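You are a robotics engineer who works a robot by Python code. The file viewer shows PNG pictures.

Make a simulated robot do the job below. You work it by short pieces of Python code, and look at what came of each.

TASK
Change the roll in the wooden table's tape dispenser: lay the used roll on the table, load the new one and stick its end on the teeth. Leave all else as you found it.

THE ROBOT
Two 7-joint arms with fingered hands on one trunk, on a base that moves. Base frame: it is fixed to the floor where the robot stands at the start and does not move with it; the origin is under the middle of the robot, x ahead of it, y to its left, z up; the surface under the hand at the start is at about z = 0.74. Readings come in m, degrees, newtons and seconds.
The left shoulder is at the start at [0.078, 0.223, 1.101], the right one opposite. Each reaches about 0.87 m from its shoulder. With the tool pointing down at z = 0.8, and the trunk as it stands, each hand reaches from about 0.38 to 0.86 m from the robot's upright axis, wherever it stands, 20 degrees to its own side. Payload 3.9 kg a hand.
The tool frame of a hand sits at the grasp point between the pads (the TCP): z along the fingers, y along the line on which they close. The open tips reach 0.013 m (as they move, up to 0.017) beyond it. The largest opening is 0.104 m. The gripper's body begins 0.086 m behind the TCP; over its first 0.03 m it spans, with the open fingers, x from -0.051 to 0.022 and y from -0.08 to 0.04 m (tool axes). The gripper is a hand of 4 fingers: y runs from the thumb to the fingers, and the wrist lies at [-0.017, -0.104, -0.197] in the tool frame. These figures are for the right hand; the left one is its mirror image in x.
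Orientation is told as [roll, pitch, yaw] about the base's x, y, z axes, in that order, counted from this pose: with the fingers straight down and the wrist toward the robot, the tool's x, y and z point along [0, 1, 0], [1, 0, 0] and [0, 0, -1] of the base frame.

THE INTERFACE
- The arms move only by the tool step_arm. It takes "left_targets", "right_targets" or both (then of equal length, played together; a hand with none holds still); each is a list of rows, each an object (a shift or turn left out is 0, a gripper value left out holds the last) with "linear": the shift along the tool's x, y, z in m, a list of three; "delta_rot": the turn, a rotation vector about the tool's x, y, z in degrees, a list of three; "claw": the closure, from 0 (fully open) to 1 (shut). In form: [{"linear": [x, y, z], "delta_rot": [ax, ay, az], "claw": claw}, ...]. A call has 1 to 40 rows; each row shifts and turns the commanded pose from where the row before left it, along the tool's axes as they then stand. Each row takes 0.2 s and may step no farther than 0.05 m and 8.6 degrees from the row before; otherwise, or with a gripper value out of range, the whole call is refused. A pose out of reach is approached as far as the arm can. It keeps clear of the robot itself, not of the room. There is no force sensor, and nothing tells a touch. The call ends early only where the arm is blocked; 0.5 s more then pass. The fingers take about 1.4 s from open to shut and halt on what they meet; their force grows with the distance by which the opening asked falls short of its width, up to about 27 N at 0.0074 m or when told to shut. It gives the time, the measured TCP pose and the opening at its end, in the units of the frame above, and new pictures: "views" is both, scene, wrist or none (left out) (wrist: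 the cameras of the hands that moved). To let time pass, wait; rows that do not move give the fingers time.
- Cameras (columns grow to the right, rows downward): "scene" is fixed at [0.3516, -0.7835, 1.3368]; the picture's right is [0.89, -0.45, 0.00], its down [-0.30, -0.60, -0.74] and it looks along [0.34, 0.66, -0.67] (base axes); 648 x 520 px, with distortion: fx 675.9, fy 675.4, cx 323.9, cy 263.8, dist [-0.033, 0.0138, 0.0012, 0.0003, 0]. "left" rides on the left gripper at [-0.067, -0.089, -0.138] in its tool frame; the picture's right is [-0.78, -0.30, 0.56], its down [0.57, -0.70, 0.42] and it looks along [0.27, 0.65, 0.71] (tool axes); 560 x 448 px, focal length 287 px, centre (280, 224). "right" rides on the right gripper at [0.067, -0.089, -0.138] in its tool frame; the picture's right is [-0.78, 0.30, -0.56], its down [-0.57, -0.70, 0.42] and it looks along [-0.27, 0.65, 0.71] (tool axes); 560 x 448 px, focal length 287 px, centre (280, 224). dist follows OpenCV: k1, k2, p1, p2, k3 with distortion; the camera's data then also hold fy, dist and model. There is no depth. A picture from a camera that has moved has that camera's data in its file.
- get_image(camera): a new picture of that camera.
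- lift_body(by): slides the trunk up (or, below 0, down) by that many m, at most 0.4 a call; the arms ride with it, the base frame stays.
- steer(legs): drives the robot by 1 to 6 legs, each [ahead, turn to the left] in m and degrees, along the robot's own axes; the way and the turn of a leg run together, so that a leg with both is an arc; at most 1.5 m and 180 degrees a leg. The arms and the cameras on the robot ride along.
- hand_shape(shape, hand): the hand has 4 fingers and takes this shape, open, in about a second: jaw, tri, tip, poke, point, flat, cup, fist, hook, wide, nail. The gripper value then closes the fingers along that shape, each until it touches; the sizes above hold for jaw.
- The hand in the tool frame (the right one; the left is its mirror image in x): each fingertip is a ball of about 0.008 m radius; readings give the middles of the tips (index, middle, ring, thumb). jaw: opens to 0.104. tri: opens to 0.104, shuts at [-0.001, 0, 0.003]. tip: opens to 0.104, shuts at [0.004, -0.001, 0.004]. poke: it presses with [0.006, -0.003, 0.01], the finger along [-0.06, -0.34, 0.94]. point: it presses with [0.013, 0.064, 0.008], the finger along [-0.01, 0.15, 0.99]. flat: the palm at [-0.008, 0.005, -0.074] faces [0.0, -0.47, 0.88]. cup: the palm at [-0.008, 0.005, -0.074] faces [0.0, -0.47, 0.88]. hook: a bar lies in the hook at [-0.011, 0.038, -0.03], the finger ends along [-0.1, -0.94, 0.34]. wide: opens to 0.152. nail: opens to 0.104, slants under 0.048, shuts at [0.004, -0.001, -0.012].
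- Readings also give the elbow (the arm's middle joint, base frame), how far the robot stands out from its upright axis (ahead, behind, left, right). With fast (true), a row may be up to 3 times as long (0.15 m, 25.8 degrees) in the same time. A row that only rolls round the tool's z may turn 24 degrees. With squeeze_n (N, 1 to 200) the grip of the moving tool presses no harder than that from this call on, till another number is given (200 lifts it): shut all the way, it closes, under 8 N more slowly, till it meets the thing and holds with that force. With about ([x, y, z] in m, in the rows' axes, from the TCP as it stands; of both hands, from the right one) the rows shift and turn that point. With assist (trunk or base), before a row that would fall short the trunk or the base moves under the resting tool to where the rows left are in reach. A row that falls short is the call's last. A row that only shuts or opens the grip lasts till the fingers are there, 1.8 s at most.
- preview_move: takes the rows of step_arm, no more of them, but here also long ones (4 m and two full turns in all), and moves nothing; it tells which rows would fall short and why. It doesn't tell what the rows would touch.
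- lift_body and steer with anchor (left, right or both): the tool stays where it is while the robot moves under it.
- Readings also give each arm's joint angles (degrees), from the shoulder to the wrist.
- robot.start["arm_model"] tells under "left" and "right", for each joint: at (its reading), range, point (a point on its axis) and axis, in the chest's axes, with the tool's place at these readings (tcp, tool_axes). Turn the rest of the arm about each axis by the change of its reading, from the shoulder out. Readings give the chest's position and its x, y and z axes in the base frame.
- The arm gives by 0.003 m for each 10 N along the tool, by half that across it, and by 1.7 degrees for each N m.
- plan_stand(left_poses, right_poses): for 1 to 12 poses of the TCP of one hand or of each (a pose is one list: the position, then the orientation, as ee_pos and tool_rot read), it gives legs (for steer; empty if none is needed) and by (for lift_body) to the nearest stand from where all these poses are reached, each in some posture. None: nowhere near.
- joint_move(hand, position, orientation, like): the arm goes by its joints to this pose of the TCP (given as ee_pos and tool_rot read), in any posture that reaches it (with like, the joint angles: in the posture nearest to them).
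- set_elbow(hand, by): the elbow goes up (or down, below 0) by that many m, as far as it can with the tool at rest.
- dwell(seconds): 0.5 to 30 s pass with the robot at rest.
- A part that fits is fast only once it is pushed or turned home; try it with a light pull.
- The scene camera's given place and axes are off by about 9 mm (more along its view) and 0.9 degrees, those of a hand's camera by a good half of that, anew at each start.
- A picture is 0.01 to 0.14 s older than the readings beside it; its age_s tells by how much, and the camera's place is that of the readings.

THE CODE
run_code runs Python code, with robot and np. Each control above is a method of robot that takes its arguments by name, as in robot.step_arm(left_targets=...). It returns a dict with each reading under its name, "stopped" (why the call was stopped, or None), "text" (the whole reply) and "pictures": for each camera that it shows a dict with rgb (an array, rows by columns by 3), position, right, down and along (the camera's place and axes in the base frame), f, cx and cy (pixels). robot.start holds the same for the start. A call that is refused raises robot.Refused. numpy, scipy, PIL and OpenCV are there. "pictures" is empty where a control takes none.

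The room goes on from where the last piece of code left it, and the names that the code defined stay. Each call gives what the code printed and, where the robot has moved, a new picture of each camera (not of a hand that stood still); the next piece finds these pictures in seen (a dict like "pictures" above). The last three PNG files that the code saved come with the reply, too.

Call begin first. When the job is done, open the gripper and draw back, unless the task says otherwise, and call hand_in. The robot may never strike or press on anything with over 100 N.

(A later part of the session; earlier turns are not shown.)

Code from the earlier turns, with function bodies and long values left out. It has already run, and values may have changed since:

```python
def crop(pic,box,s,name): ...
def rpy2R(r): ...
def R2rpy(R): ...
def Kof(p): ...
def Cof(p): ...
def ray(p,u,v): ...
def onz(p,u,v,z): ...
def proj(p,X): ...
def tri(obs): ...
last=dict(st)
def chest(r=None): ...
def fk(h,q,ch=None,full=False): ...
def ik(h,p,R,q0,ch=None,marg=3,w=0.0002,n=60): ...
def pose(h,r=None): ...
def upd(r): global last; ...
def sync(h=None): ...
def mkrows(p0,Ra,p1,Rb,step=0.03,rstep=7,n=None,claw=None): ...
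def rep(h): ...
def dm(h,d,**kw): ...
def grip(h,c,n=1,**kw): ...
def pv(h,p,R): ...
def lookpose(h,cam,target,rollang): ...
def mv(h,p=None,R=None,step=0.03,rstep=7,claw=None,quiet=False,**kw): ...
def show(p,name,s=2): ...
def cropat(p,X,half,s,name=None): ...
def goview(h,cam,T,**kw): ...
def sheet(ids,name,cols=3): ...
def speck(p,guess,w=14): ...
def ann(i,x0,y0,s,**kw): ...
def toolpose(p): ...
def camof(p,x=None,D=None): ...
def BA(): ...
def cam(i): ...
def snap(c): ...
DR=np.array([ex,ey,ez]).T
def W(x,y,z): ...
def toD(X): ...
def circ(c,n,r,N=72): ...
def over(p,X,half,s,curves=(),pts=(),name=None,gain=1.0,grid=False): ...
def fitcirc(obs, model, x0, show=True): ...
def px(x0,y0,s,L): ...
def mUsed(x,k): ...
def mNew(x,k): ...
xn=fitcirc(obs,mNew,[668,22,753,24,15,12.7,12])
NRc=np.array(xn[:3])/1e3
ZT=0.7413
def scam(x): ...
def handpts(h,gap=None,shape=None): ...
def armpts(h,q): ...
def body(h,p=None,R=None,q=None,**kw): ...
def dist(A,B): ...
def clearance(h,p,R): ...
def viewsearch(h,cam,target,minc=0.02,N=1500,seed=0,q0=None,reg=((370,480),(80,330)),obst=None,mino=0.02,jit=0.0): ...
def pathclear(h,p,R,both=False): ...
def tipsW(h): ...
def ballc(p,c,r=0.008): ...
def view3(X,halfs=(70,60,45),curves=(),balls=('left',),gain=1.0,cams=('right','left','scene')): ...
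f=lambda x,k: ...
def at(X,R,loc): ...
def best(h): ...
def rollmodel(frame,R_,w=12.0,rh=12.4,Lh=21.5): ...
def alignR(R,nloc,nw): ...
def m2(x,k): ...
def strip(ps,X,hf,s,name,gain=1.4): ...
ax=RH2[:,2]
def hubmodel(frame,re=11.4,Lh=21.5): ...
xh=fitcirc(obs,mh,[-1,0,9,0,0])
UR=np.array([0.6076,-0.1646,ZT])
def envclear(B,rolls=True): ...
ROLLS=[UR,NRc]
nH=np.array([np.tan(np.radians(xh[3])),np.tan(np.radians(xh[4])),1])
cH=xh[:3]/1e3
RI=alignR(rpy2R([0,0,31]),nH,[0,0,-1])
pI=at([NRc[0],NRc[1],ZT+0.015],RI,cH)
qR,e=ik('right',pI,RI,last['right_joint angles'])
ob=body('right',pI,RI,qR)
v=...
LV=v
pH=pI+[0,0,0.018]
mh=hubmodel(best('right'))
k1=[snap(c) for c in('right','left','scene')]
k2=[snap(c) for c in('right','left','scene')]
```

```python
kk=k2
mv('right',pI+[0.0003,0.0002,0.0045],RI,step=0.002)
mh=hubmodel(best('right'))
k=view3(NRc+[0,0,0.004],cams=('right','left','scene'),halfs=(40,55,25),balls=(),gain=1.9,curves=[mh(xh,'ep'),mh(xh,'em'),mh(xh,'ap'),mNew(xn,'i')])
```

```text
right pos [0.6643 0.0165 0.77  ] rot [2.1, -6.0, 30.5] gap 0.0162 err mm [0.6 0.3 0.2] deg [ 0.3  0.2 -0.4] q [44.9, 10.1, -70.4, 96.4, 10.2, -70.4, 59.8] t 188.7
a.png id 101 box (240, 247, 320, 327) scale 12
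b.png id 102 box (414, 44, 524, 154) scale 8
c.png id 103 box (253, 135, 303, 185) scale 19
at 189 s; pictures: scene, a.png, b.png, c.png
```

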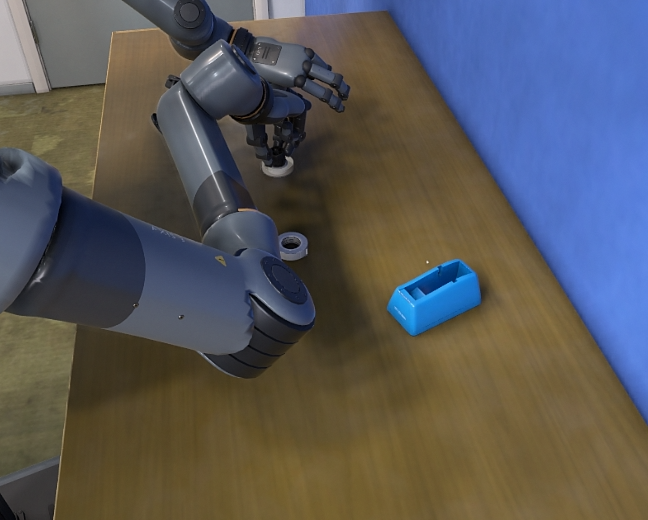

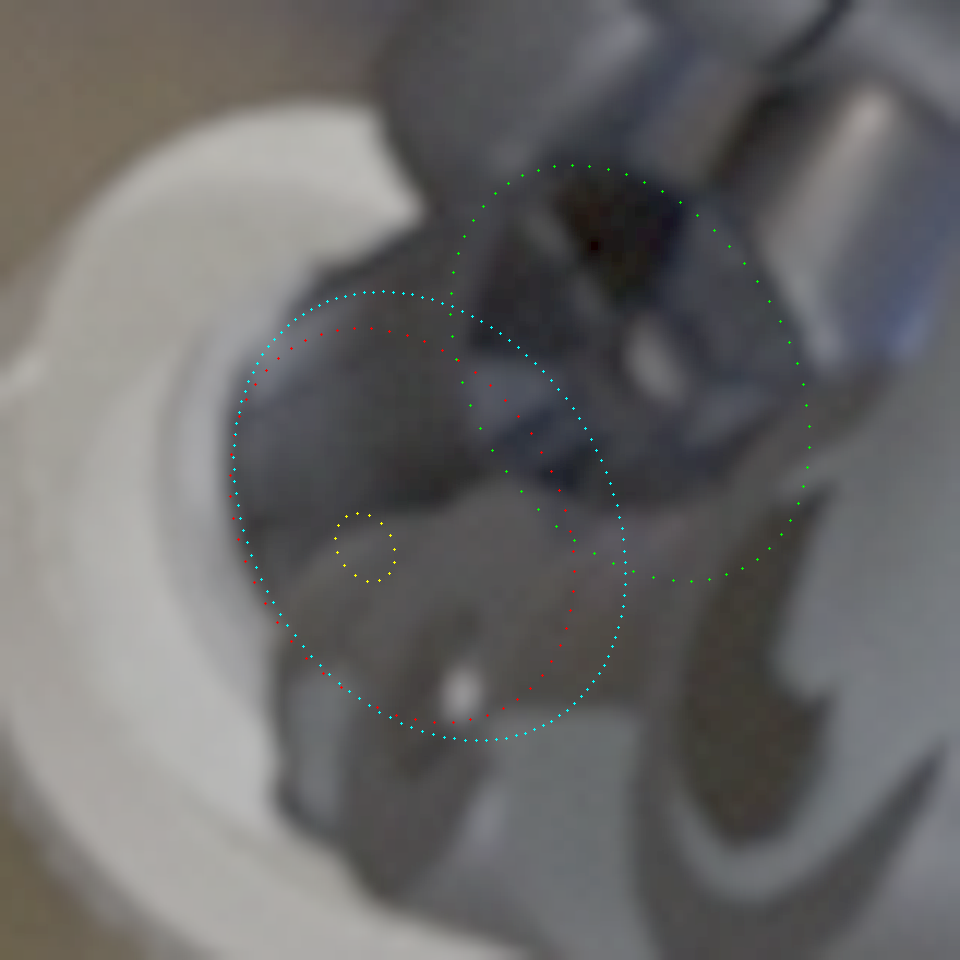

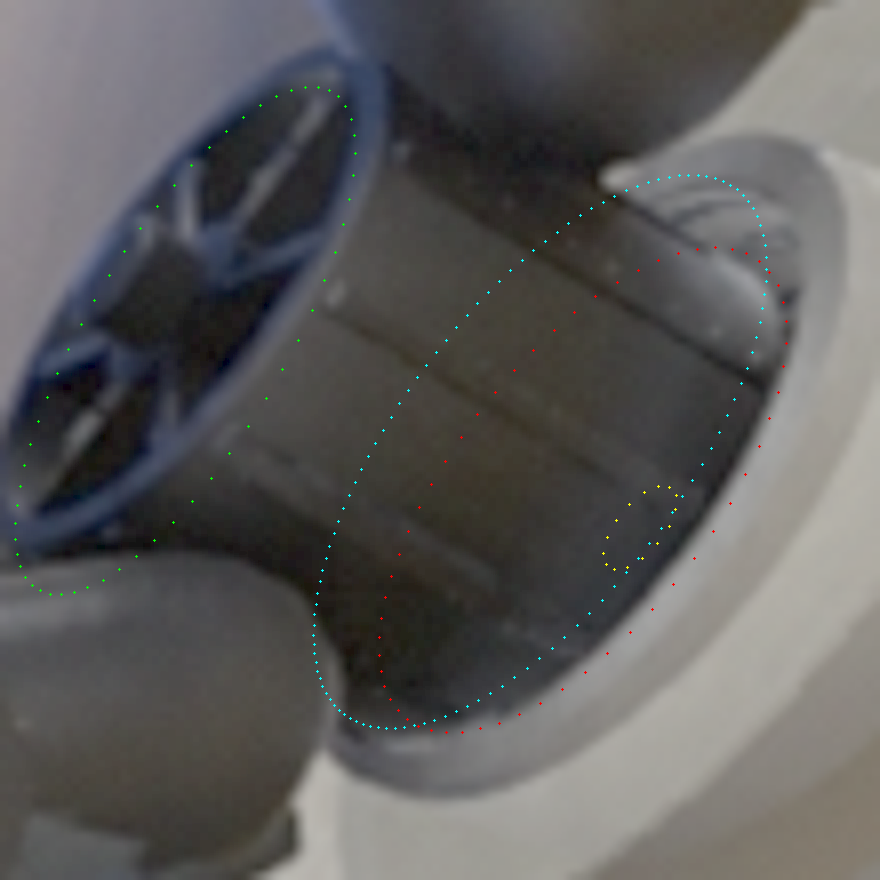

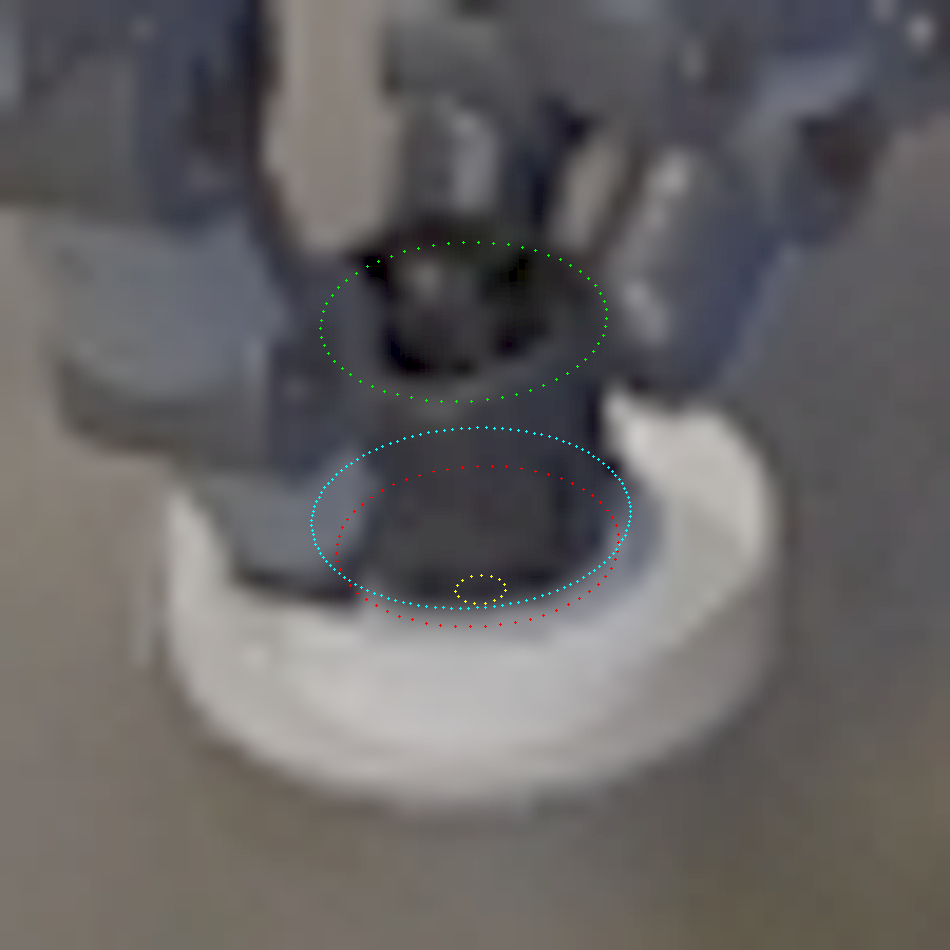

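```python
dm('right',[0,0,0.009],step=0.002,quiet=True)
xh=np.array([-1.6,1.6,8.7,-1.7,-0.5])
nH=np.array([np.tan(np.radians(xh[3])),np.tan(np.radians(xh[4])),1]);cH=xh[:3]/1e3
RI=alignR(rpy2R([0,0,31]),nH,[0,0,-1]);pI=at([NRc[0],NRc[1],ZT+0.015],RI,cH)
mv('right',pI+[0,0,0.014],RI,step=0.003,rstep=3)
mh=hubmodel(best('right'))
k=view3(NRc+[0,0,0.010],cams=('right','left','scene'),halfs=(40,60,25),balls=(),gain=1.9,curves=[mh(xh,'ep'),mh(xh,'em'),mh(xh,'ap'),mNew(xn,'i')])
```

```text
right pos [0.6646 0.0165 0.778 ] rot [1.8, -0.2, 31.0] gap 0.0179 err mm [ 0.3 -0.1 -1. ] deg [-0.1  0.3  0. ] q [47.8, 8.0, -67.6, 94.6, 17.9, -75.3, 56.1] t 191.0
a.png id 104 box (237, 247, 317, 327) scale 12
b.png id 105 box (396, 33, 516, 153) scale 8
c.png id 106 box (252, 132, 302, 182) scale 19
at 191 s; pictures: scene, right, a.png, b.png, c.png
```

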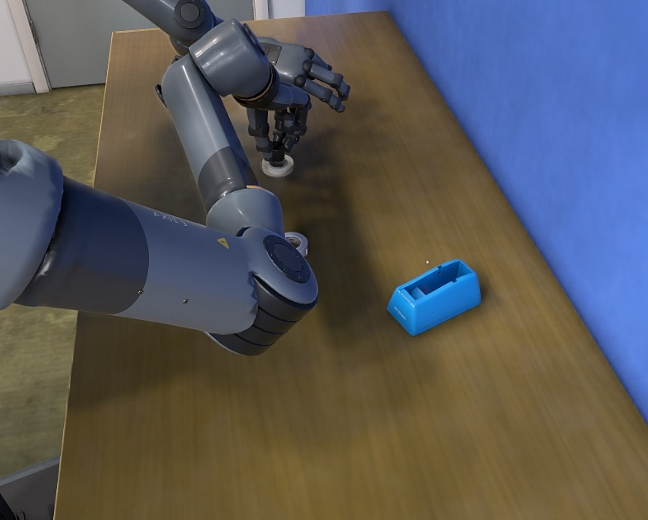

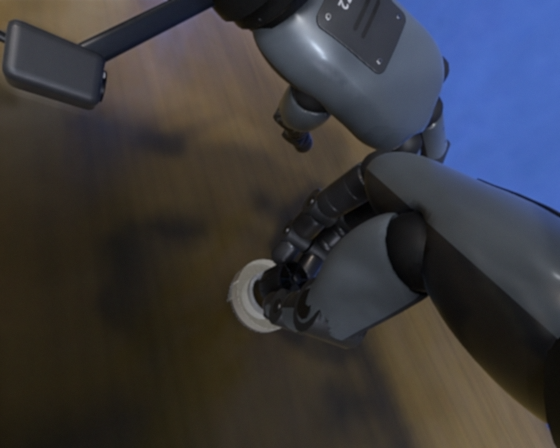

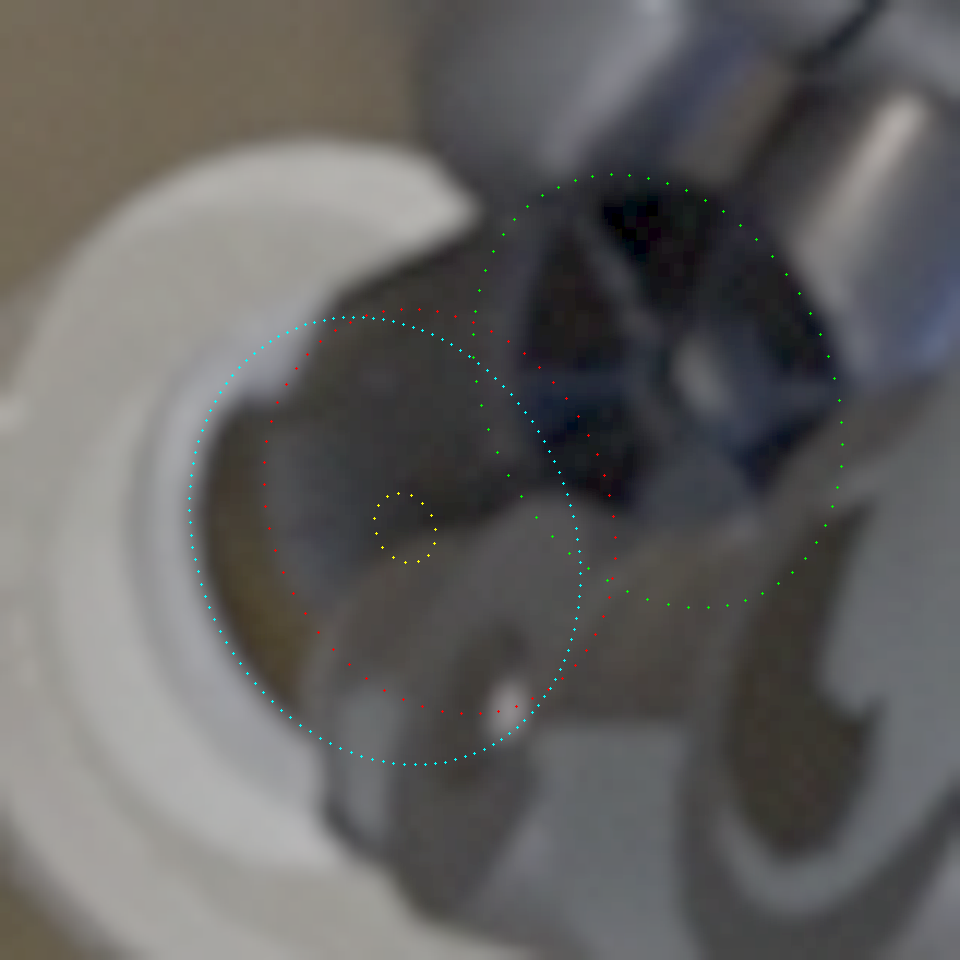

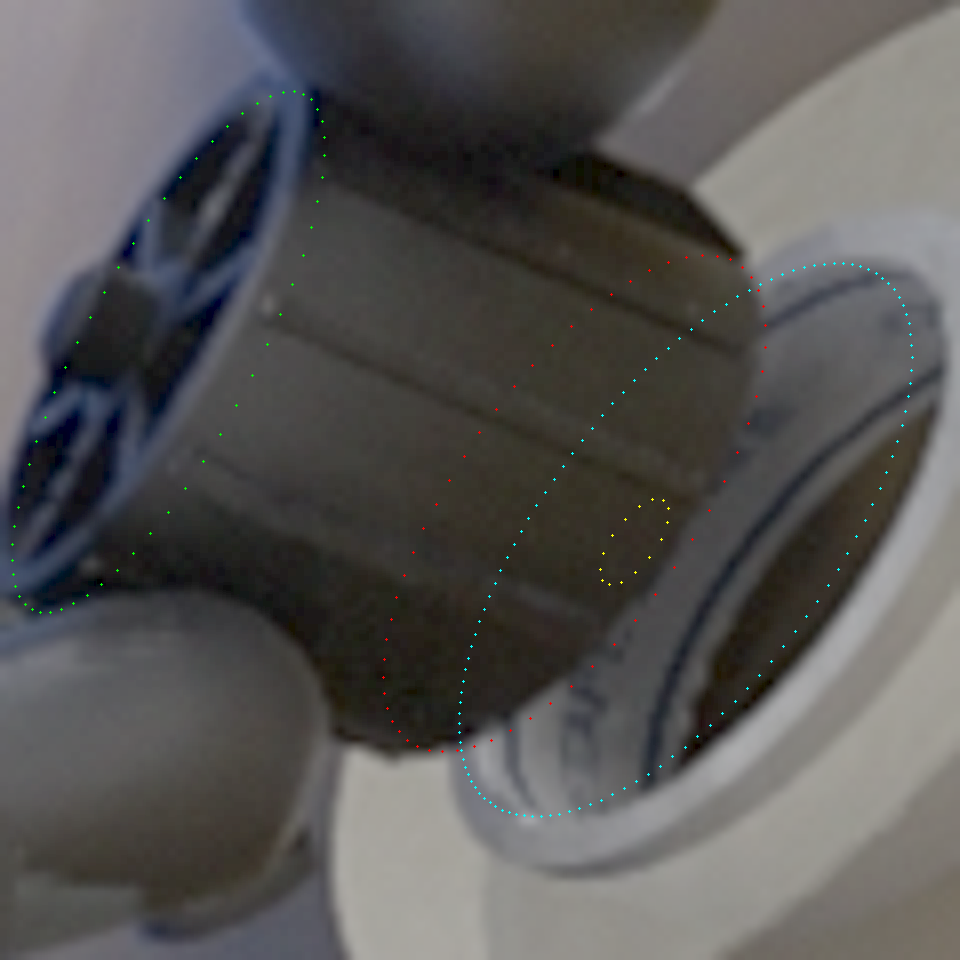

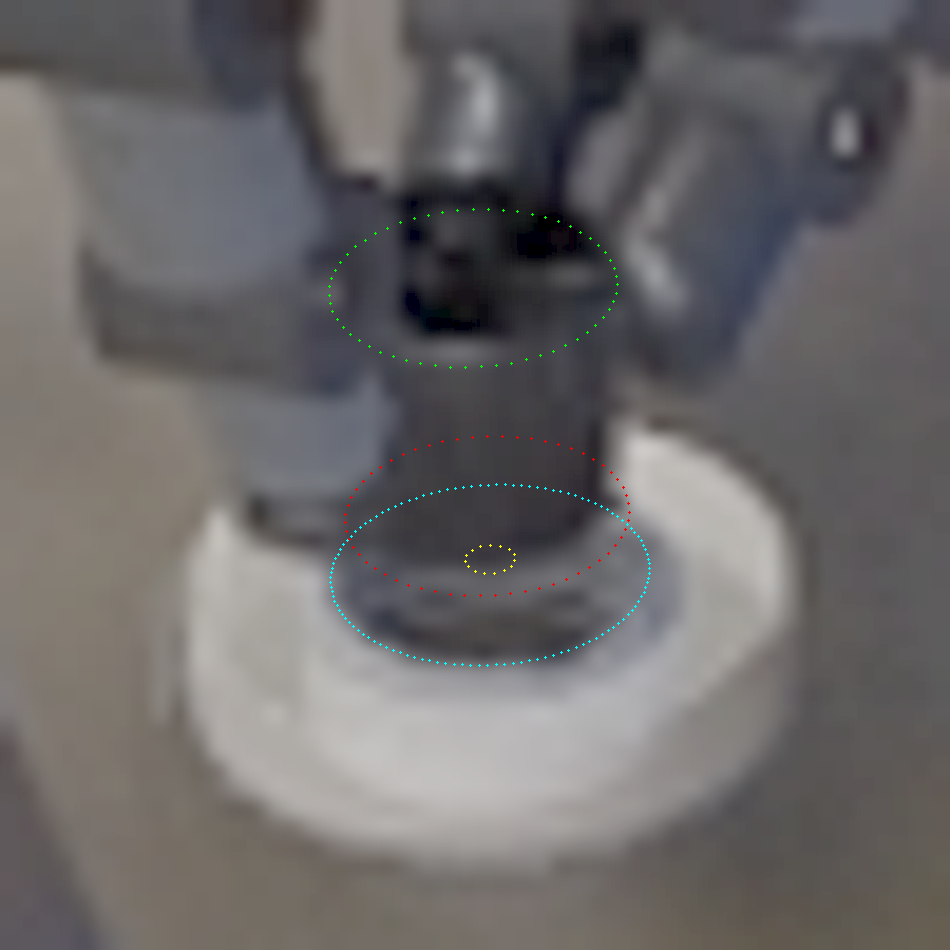

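```python
pI=pI+0.0017*np.array([0.56,-0.83,0])+[0,0,-0.002]
mv('right',pI+[0,0,0.014],RI,step=0.003,quiet=True)
mv('right',pI+[0,0,0.007],RI,step=0.0015)
k1=[snap(c) for c in('right','left','scene')]
mv('right',pI+[0,0,0.003],RI,step=0.0015)
print(last['right_fingertips'])
k2=[snap(c) for c in('right','left','scene')]
strip([k1,k2],NRc+[0,0,0.004],(50,75,25),(6,4,12),'a.png',1.6)
```

```text
right pos [0.6649 0.0156 0.77  ] rot [1.8, -0.3, 31.0] gap 0.0176 err mm [-0.4  0.4 -0. ] deg [-0.   0.2  0. ] q [47.1, 8.2, -68.2, 94.0, 17.2, -74.1, 56.2] t 192.8
right pos [0.6655 0.0158 0.7687] rot [1.8, -0.4, 30.9] gap 0.018 err mm [0.2 0.6 2.7] deg [ 0.   0.1 -0.1] q [46.9, 8.1, -68.3, 93.5, 17.0, -73.6, 56.2] t 193.6
[[0.0078, 0.0161, 0.0026], [-0.0111, 0.0163, 0.0039], [-0.0302, -0.0036, -0.0631], [0.0002, -0.0175, 0.0032]]
at 194 s; pictures: scene, right, a.png
```

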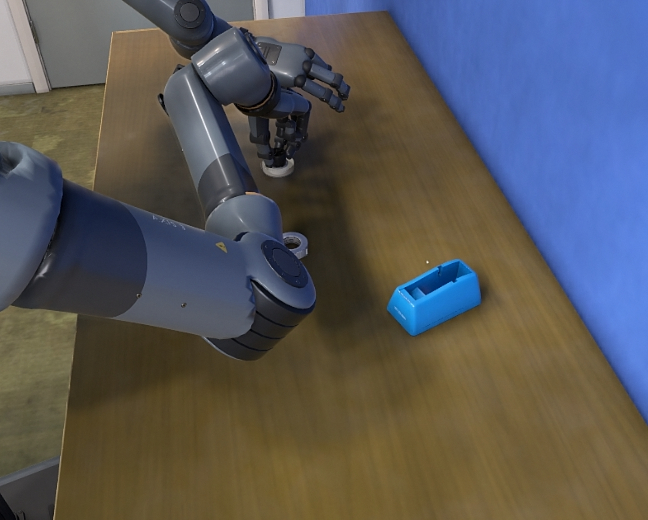

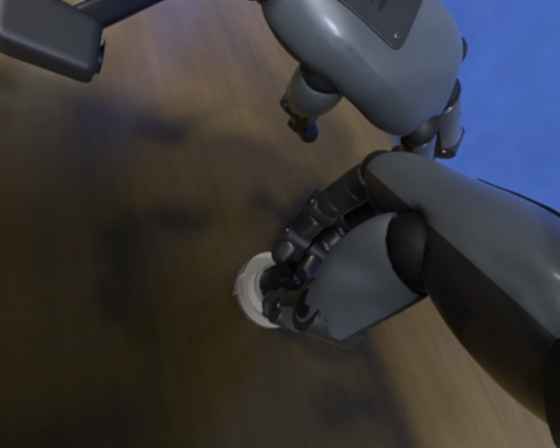

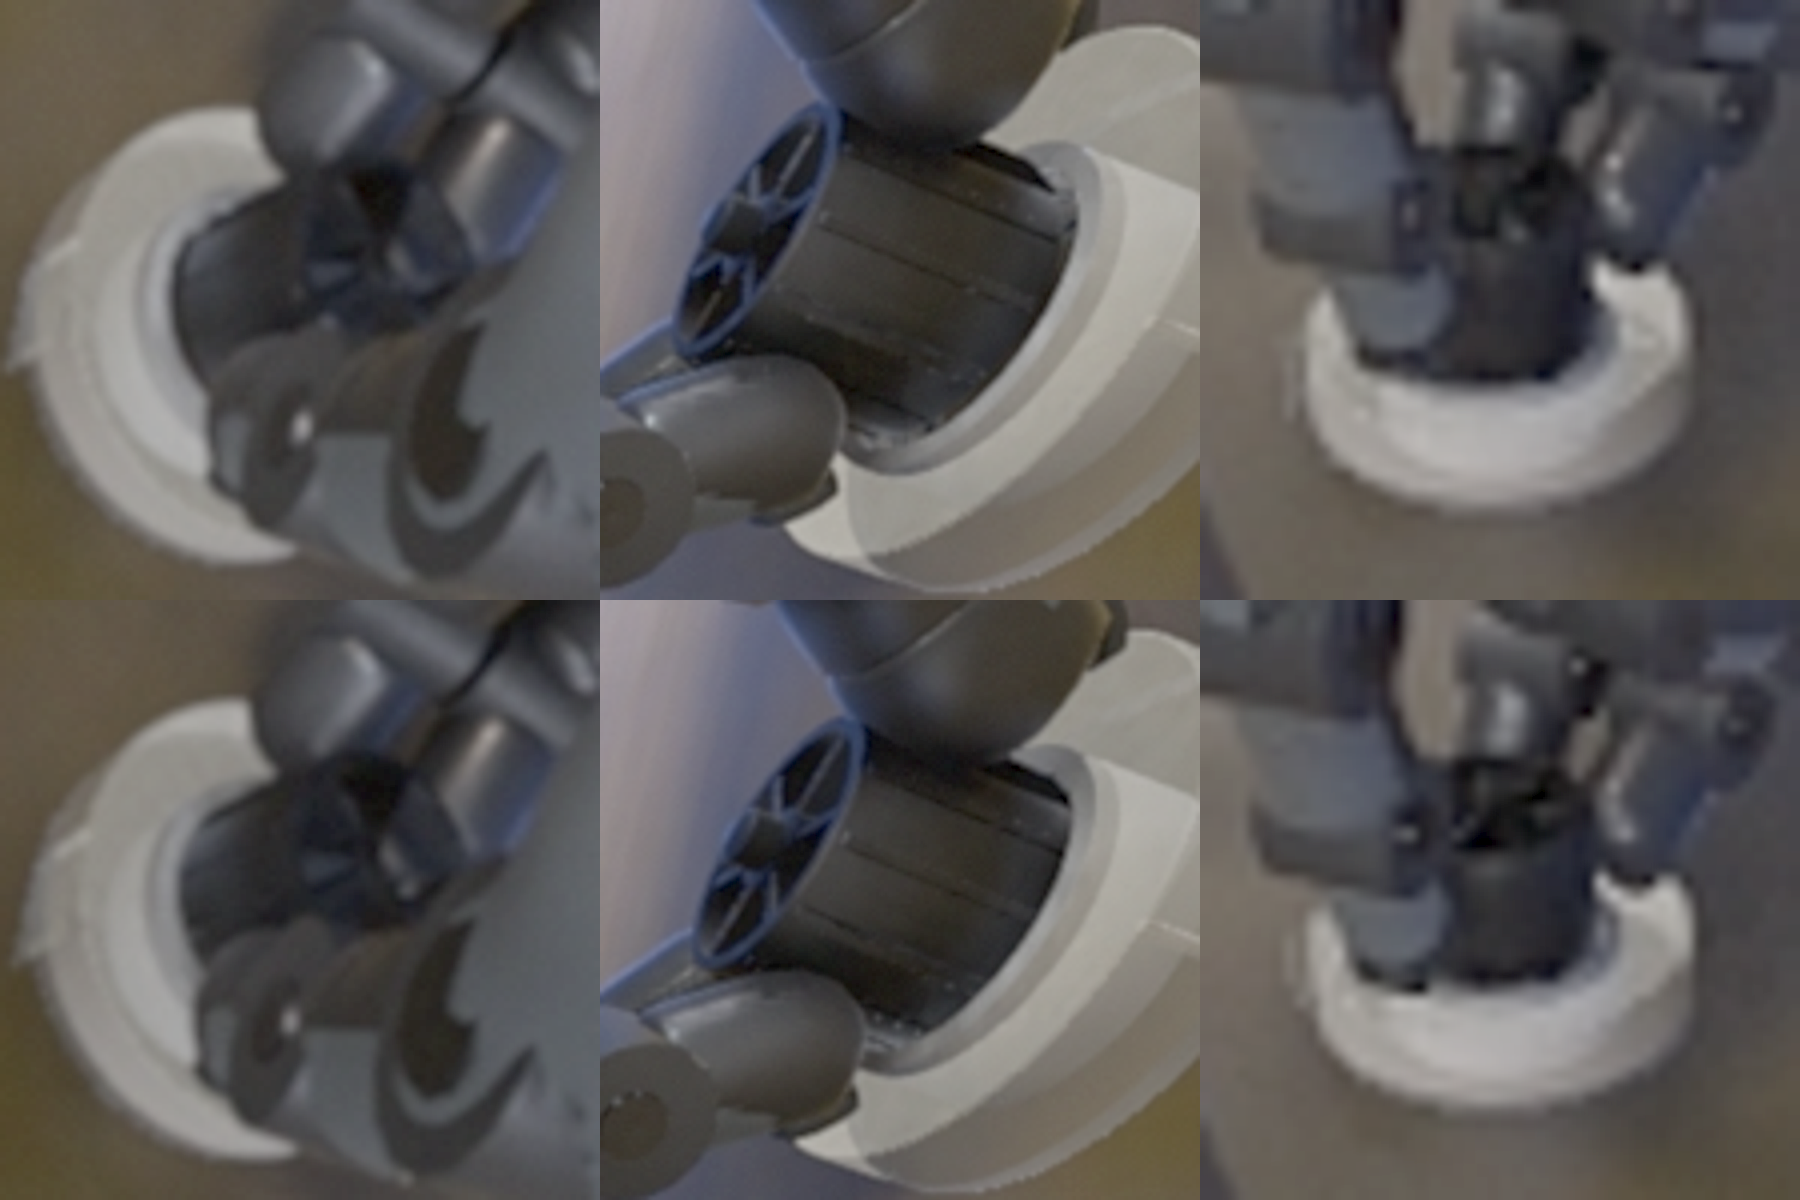

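```python
mv('right',pI+[0,0,0.0045],RI,step=0.0015)
t=tipsW('right');print((t-NRc)*1e3)
k=view3(NRc+[0,0,0.004],cams=('left','scene'),halfs=(95,30),balls=('right',),gain=1.9,curves=[mNew(xn,'i'),mNew(xn,'o')])
```

```text
right pos [0.6655 0.0158 0.7687] rot [1.7, -0.3, 30.9] gap 0.018 err mm [0.2 0.6 1.2] deg [-0.1  0.2 -0.1] q [46.9, 8.1, -68.3, 93.5, 17.0, -73.7, 56.2] t 194.0
[[  8.8175  14.508   13.0764]
 [ 18.6794  -1.5615  11.2173]
 [ 12.1308 -30.0467  77.5161]
 [-16.1173  -9.2477  12.0753]]
a.png id 113 box (374, 4, 564, 194) scale 5
b.png id 114 box (248, 130, 308, 190) scale 16
at 194 s; pictures: scene, a.png, b.png
```

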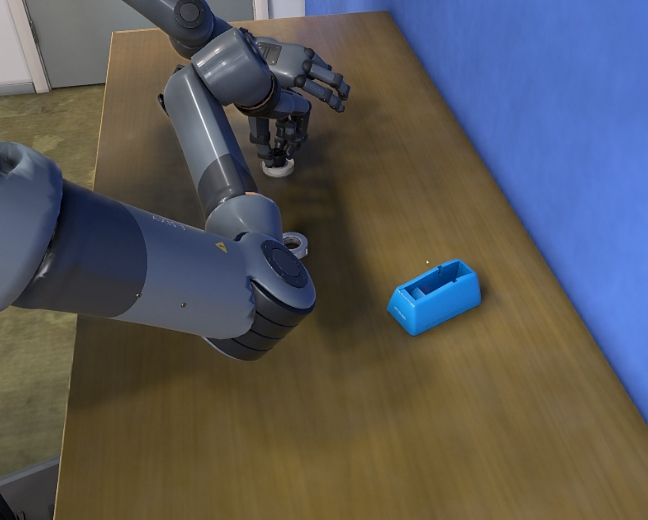

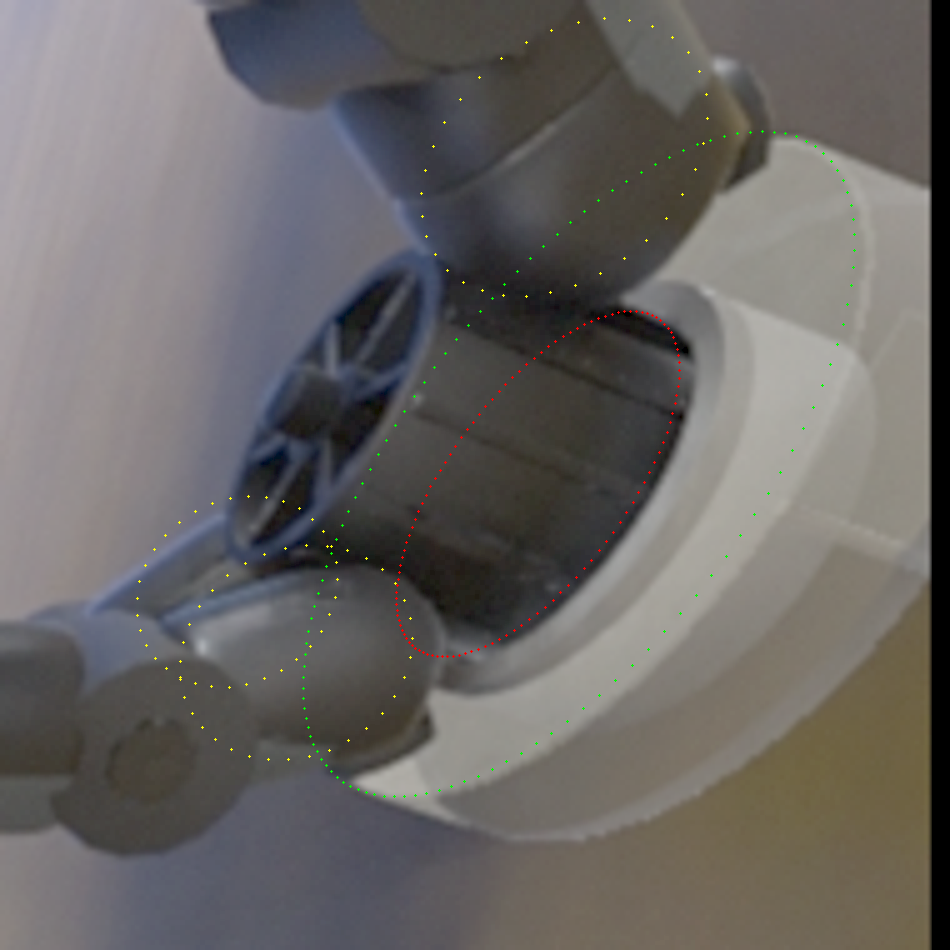

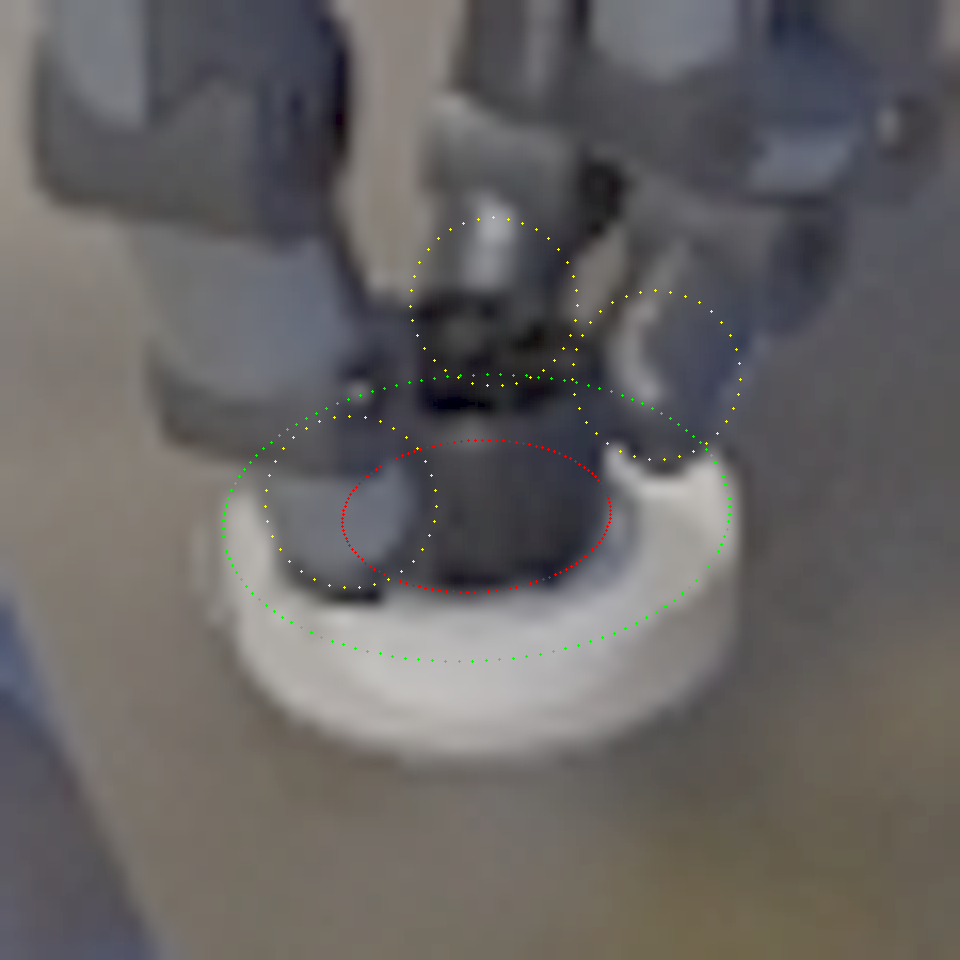

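```python
mv('right',pI+[0,0,0.007],RI,step=0.0015,quiet=True)
grip('right',0.68,n=2,squeeze_n=200)
dm('right',[0,0,0.016],step=0.004)
mN=hubmodel((np.array([NRc[0],NRc[1],ZT]),np.eye(3)))
k=view3(NRc+[0,0,0.004],cams=('right','left','scene'),halfs=(45,75,25),balls=(),gain=1.9,curves=[mN([0,0,15,0,0],'ep'),mN([0,0,15,0,0],'ap'),mNew(xn,'i')])
```

```text
right gap 0.0338 tips [[0.0092, 0.0235, 0.0028], [-0.011, 0.0243, 0.0036], [-0.0309, -0.0072, -0.0552], [0.0, -0.0244, 0.0031]] None
right pos [0.665  0.0153 0.7855] rot [1.7, -0.3, 30.9] gap 0.0338 err mm [-0.3  0.1 -0.5] deg [-0.1  0.2 -0.1] q [47.9, 8.1, -66.7, 95.3, 18.2, -76.2, 55.6] t 197.3
a.png id 115 box (220, 247, 310, 337) scale 10
b.png id 116 box (395, 24, 545, 174) scale 6
c.png id 117 box (253, 135, 303, 185) scale 19
at 197 s; pictures: scene, right, a.png, b.png, c.png
```

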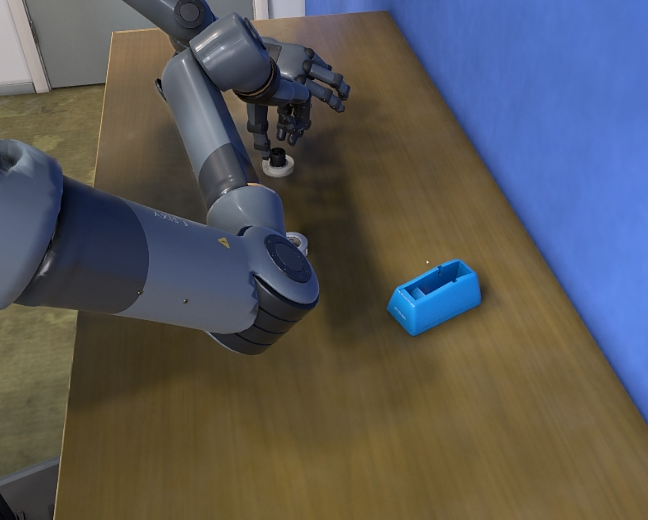

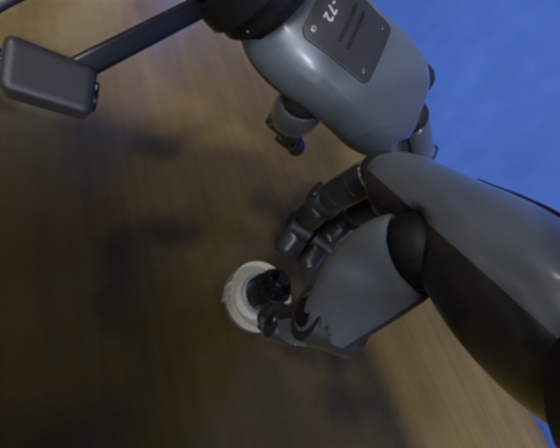

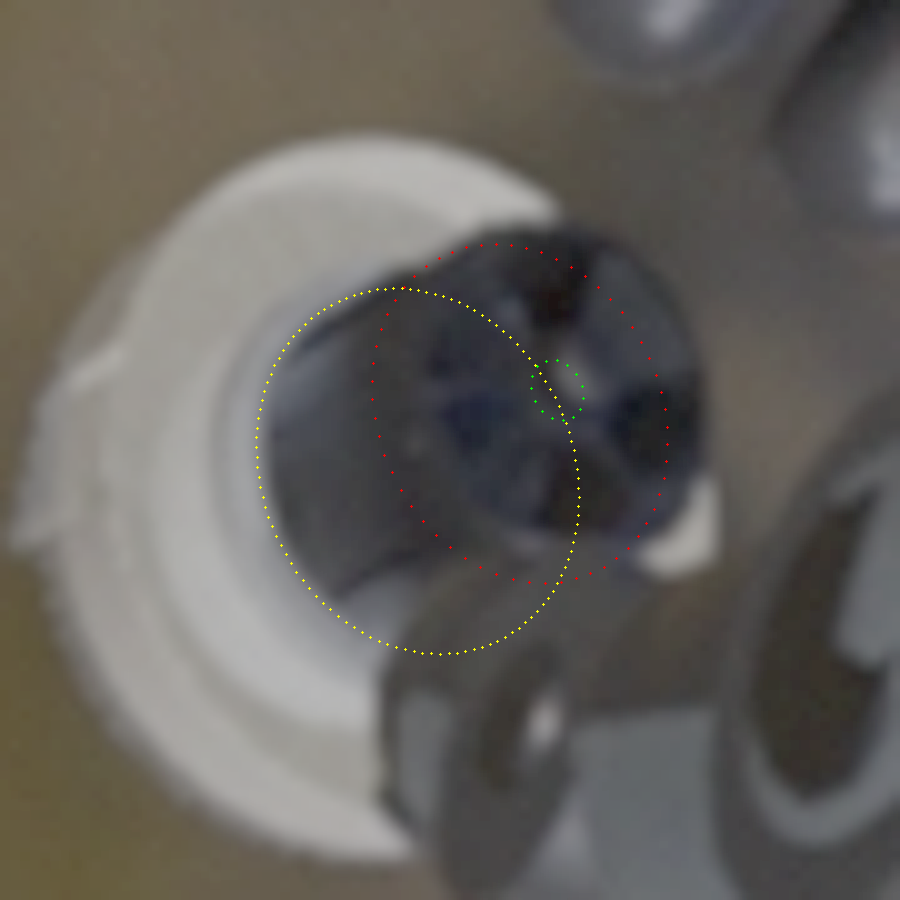

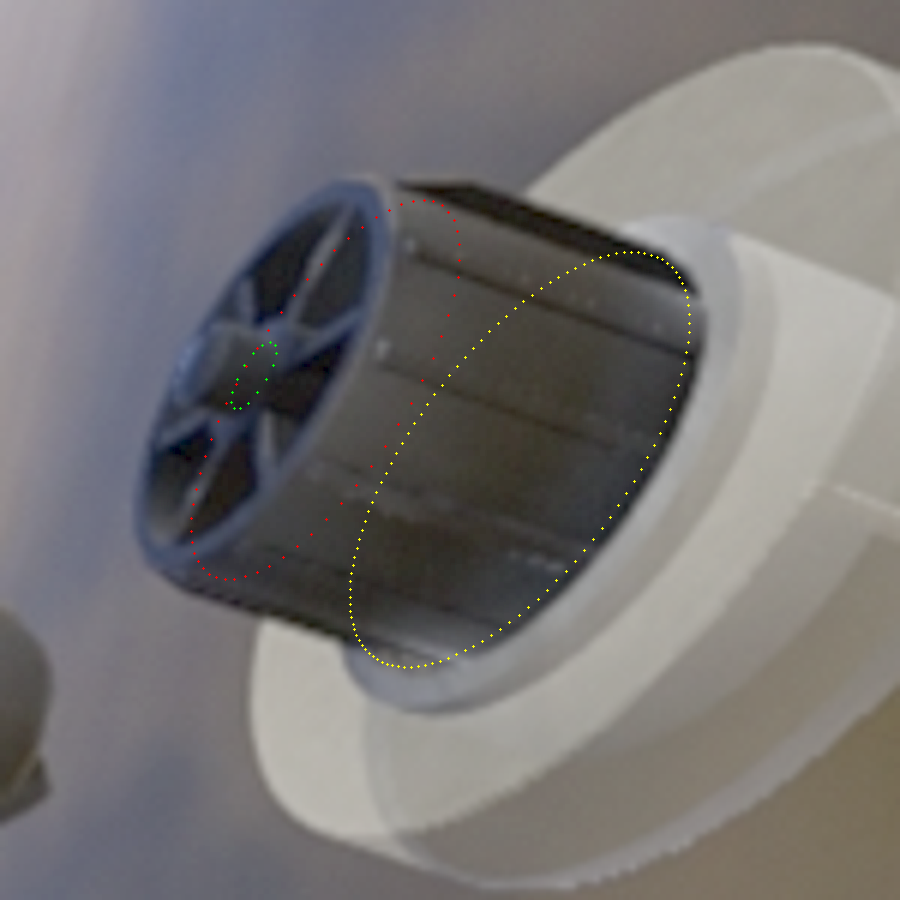

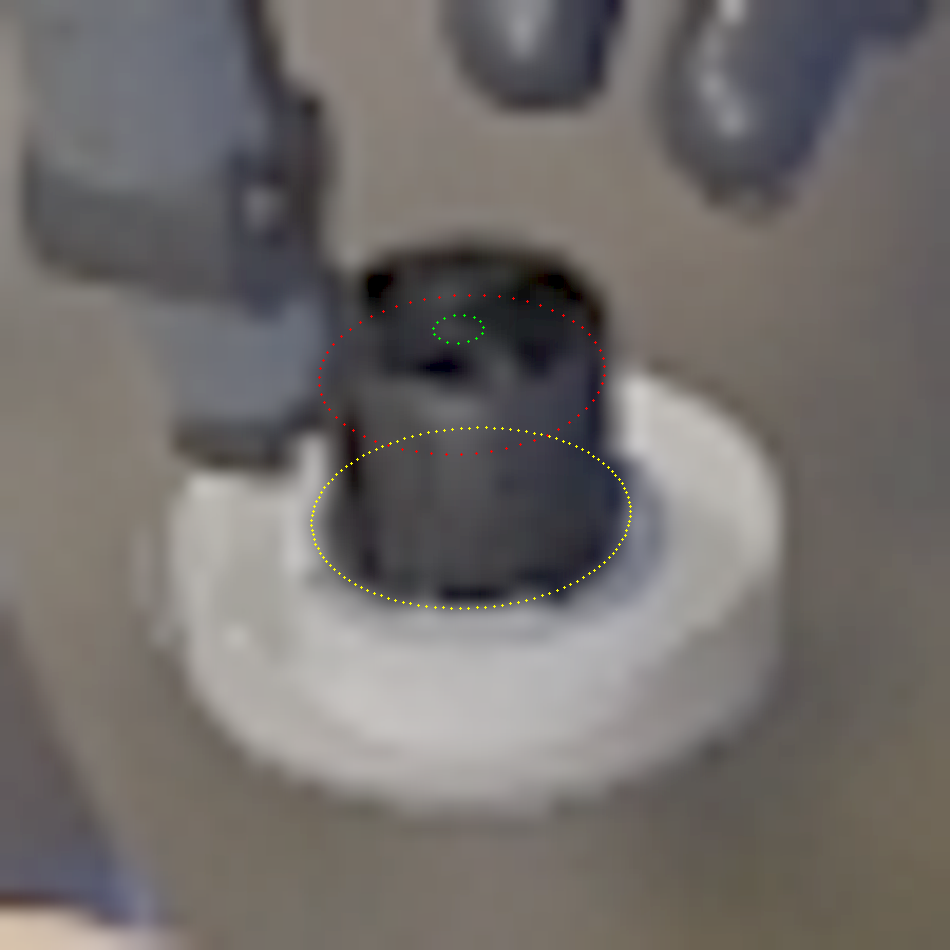

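```python
RP=rpy2R([0,0,31]);NRc[:2]+= [0.0003,0]
mv('right',at([NRc[0],NRc[1],ZT+0.054],RP,[-0.001,0.001,0]),RP,step=0.006)
grip('right',0.97,n=2)
mv('right',at([NRc[0],NRc[1],ZT+0.044],RP,[-0.001,0.001,0]),RP,step=0.003)
k1=[snap(c) for c in('right','left','scene')]
mv('right',at([NRc[0],NRc[1],ZT+0.038],RP,[-0.001,0.001,0]),RP,step=0.0015)
k2=[snap(c) for c in('right','left','scene')]
strip([k1,k2],NRc+[0,0,0.01],(50,75,25),(6,4,12),'a.png',1.6)
```

```text
right pos [0.6659 0.0177 0.7946] rot [0.4, 0.2, 30.8] gap 0.0338 err mm [ 0.5  1.  -0.7] deg [ 0.2  0.4 -0.2] q [49.3, 7.2, -66.5, 95.1, 18.7, -78.2, 55.2] t 198.1
right gap 0.0044 tips [[0.0082, 0.0102, 0.0047], [-0.0115, 0.0095, 0.0039], [-0.0295, -0.0068, -0.0541], [-0.0001, -0.0115, 0.0029]] None
right pos [0.6655 0.018  0.7862] rot [0.4, 0.1, 30.8] gap 0.0045 err mm [0.1 1.3 0.9] deg [ 0.3  0.3 -0.2] q [48.6, 7.2, -67.2, 94.2, 18.0, -77.1, 55.4] t 201.5
right pos [0.6666 0.0166 0.7792] rot [0.4, 0.1, 30.8] gap 0.0045 err mm [ 1.2 -0.1 -0.1] deg [ 0.3  0.3 -0.2] q [48.2, 7.2, -67.7, 93.8, 17.5, -76.5, 55.6] t 202.5
at 203 s; pictures: scene, right, a.png
```

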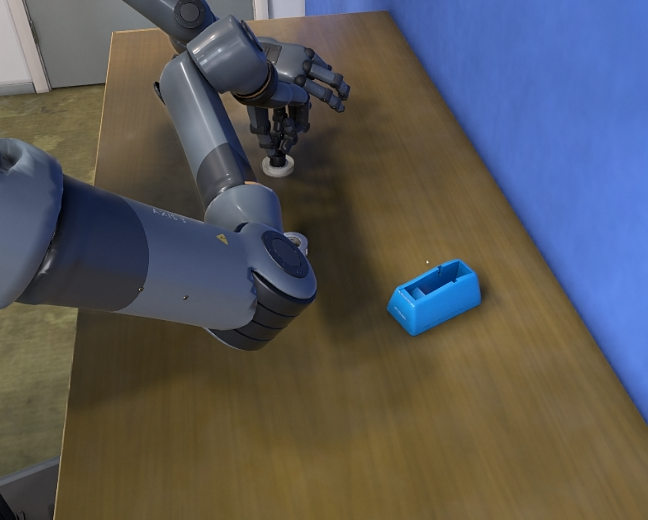

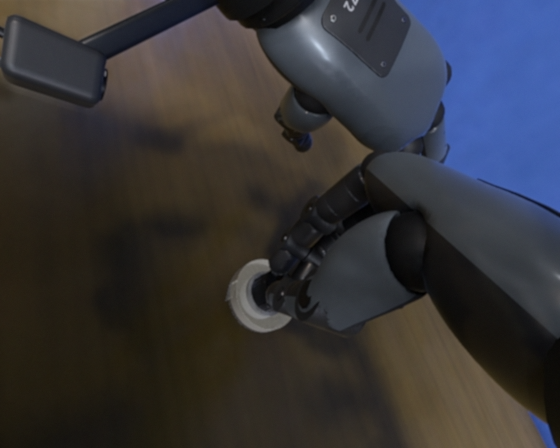

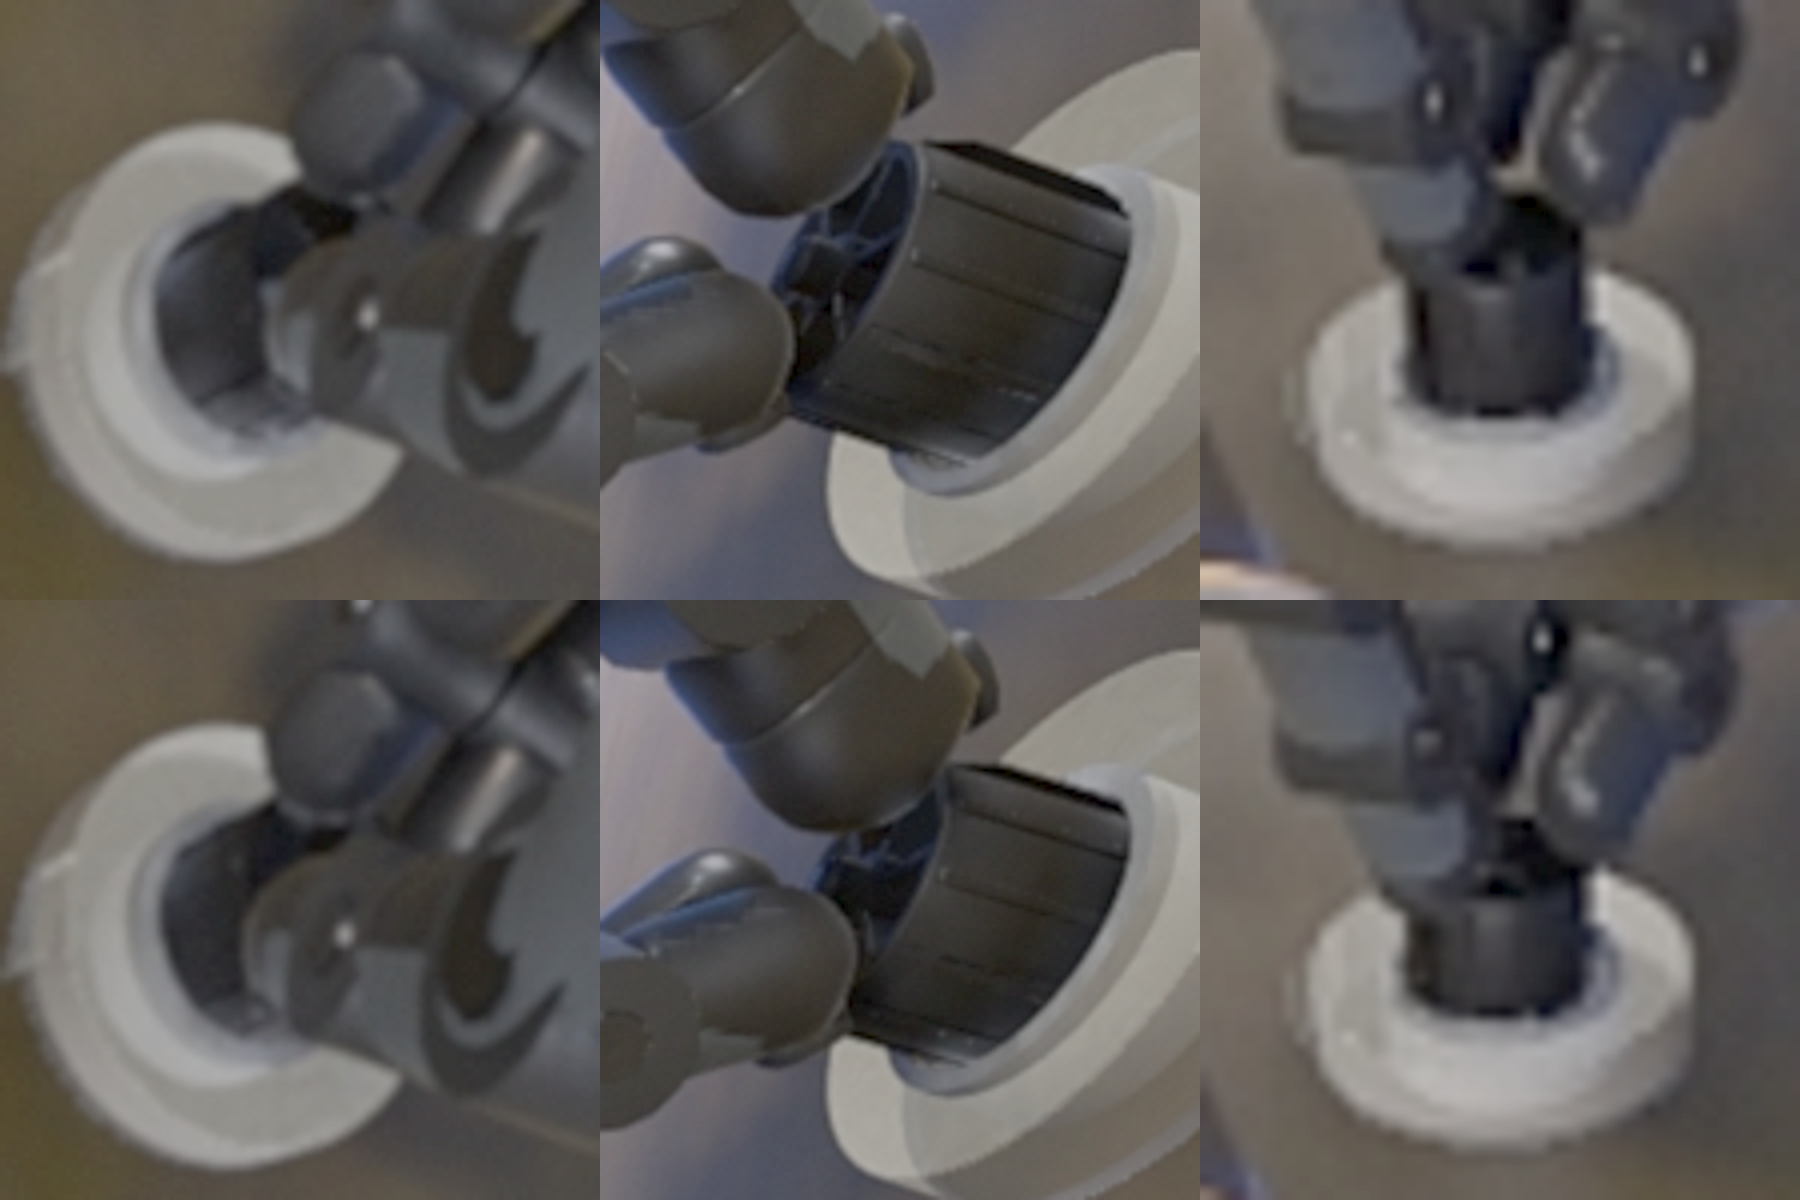

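```python
mv('right',at([NRc[0],NRc[1],ZT+0.0355],RP,[-0.001,0.001,0]),RP,step=0.0015)
mv('right',at([NRc[0],NRc[1],ZT+0.05],RP,[-0.001,0.001,0]),RP,step=0.005,quiet=True)
grip('right',0.42,n=2)
mv('right',at([NRc[0],NRc[1],ZT+0.02],RP,[-0.001,0.0,0]),RP,step=0.006,quiet=True)
mv('right',at([NRc[0],NRc[1],ZT+0.0128],RP,[-0.001,0.0,0]),RP,step=0.002)
print((tipsW('right')-NRc)*1e3)
k=view3(NRc+[0,0,0.0],cams=('right','left','scene'),halfs=(55,105,32),balls=('right',),gain=1.7,curves=[mN([0,0,15,0,0],'ep'),mNew(xn,'o')])
```

```text
right pos [0.6659 0.0168 0.7779] rot [0.5, -0.1, 30.9] gap 0.0044 err mm [0.5 0.1 1.1] deg [ 0.5  0.2 -0.1] q [48.9, 7.8, -68.5, 93.8, 18.0, -75.8, 56.5] t 203.4
right gap 0.0599 tips [[0.0102, 0.0381, 0.0037], [-0.0111, 0.0381, 0.0042], [-0.0295, -0.0068, -0.0541], [0.0007, -0.0391, 0.0022]] None
right pos [0.6655 0.0186 0.7545] rot [0.5, 0.0, 30.9] gap 0.0599 err mm [-0.7  1.4  0.4] deg [ 0.4  0.3 -0.1] q [47.3, 7.2, -69.9, 91.1, 16.3, -72.9, 56.7] t 208.6
[[ 26.1735  30.6231  -2.4513]
 [ 37.1092  12.3508  -3.1372]
 [  8.2922 -26.9316  55.    ]
 [-35.184  -17.1848  -1.0343]]
a.png id 124 box (235, 228, 345, 338) scale 8
b.png id 125 box (373, -2, 583, 208) scale 4
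c.png id 126 box (246, 130, 310, 194) scale 15
at 209 s; pictures: scene, right, a.png, b.png, c.png
```

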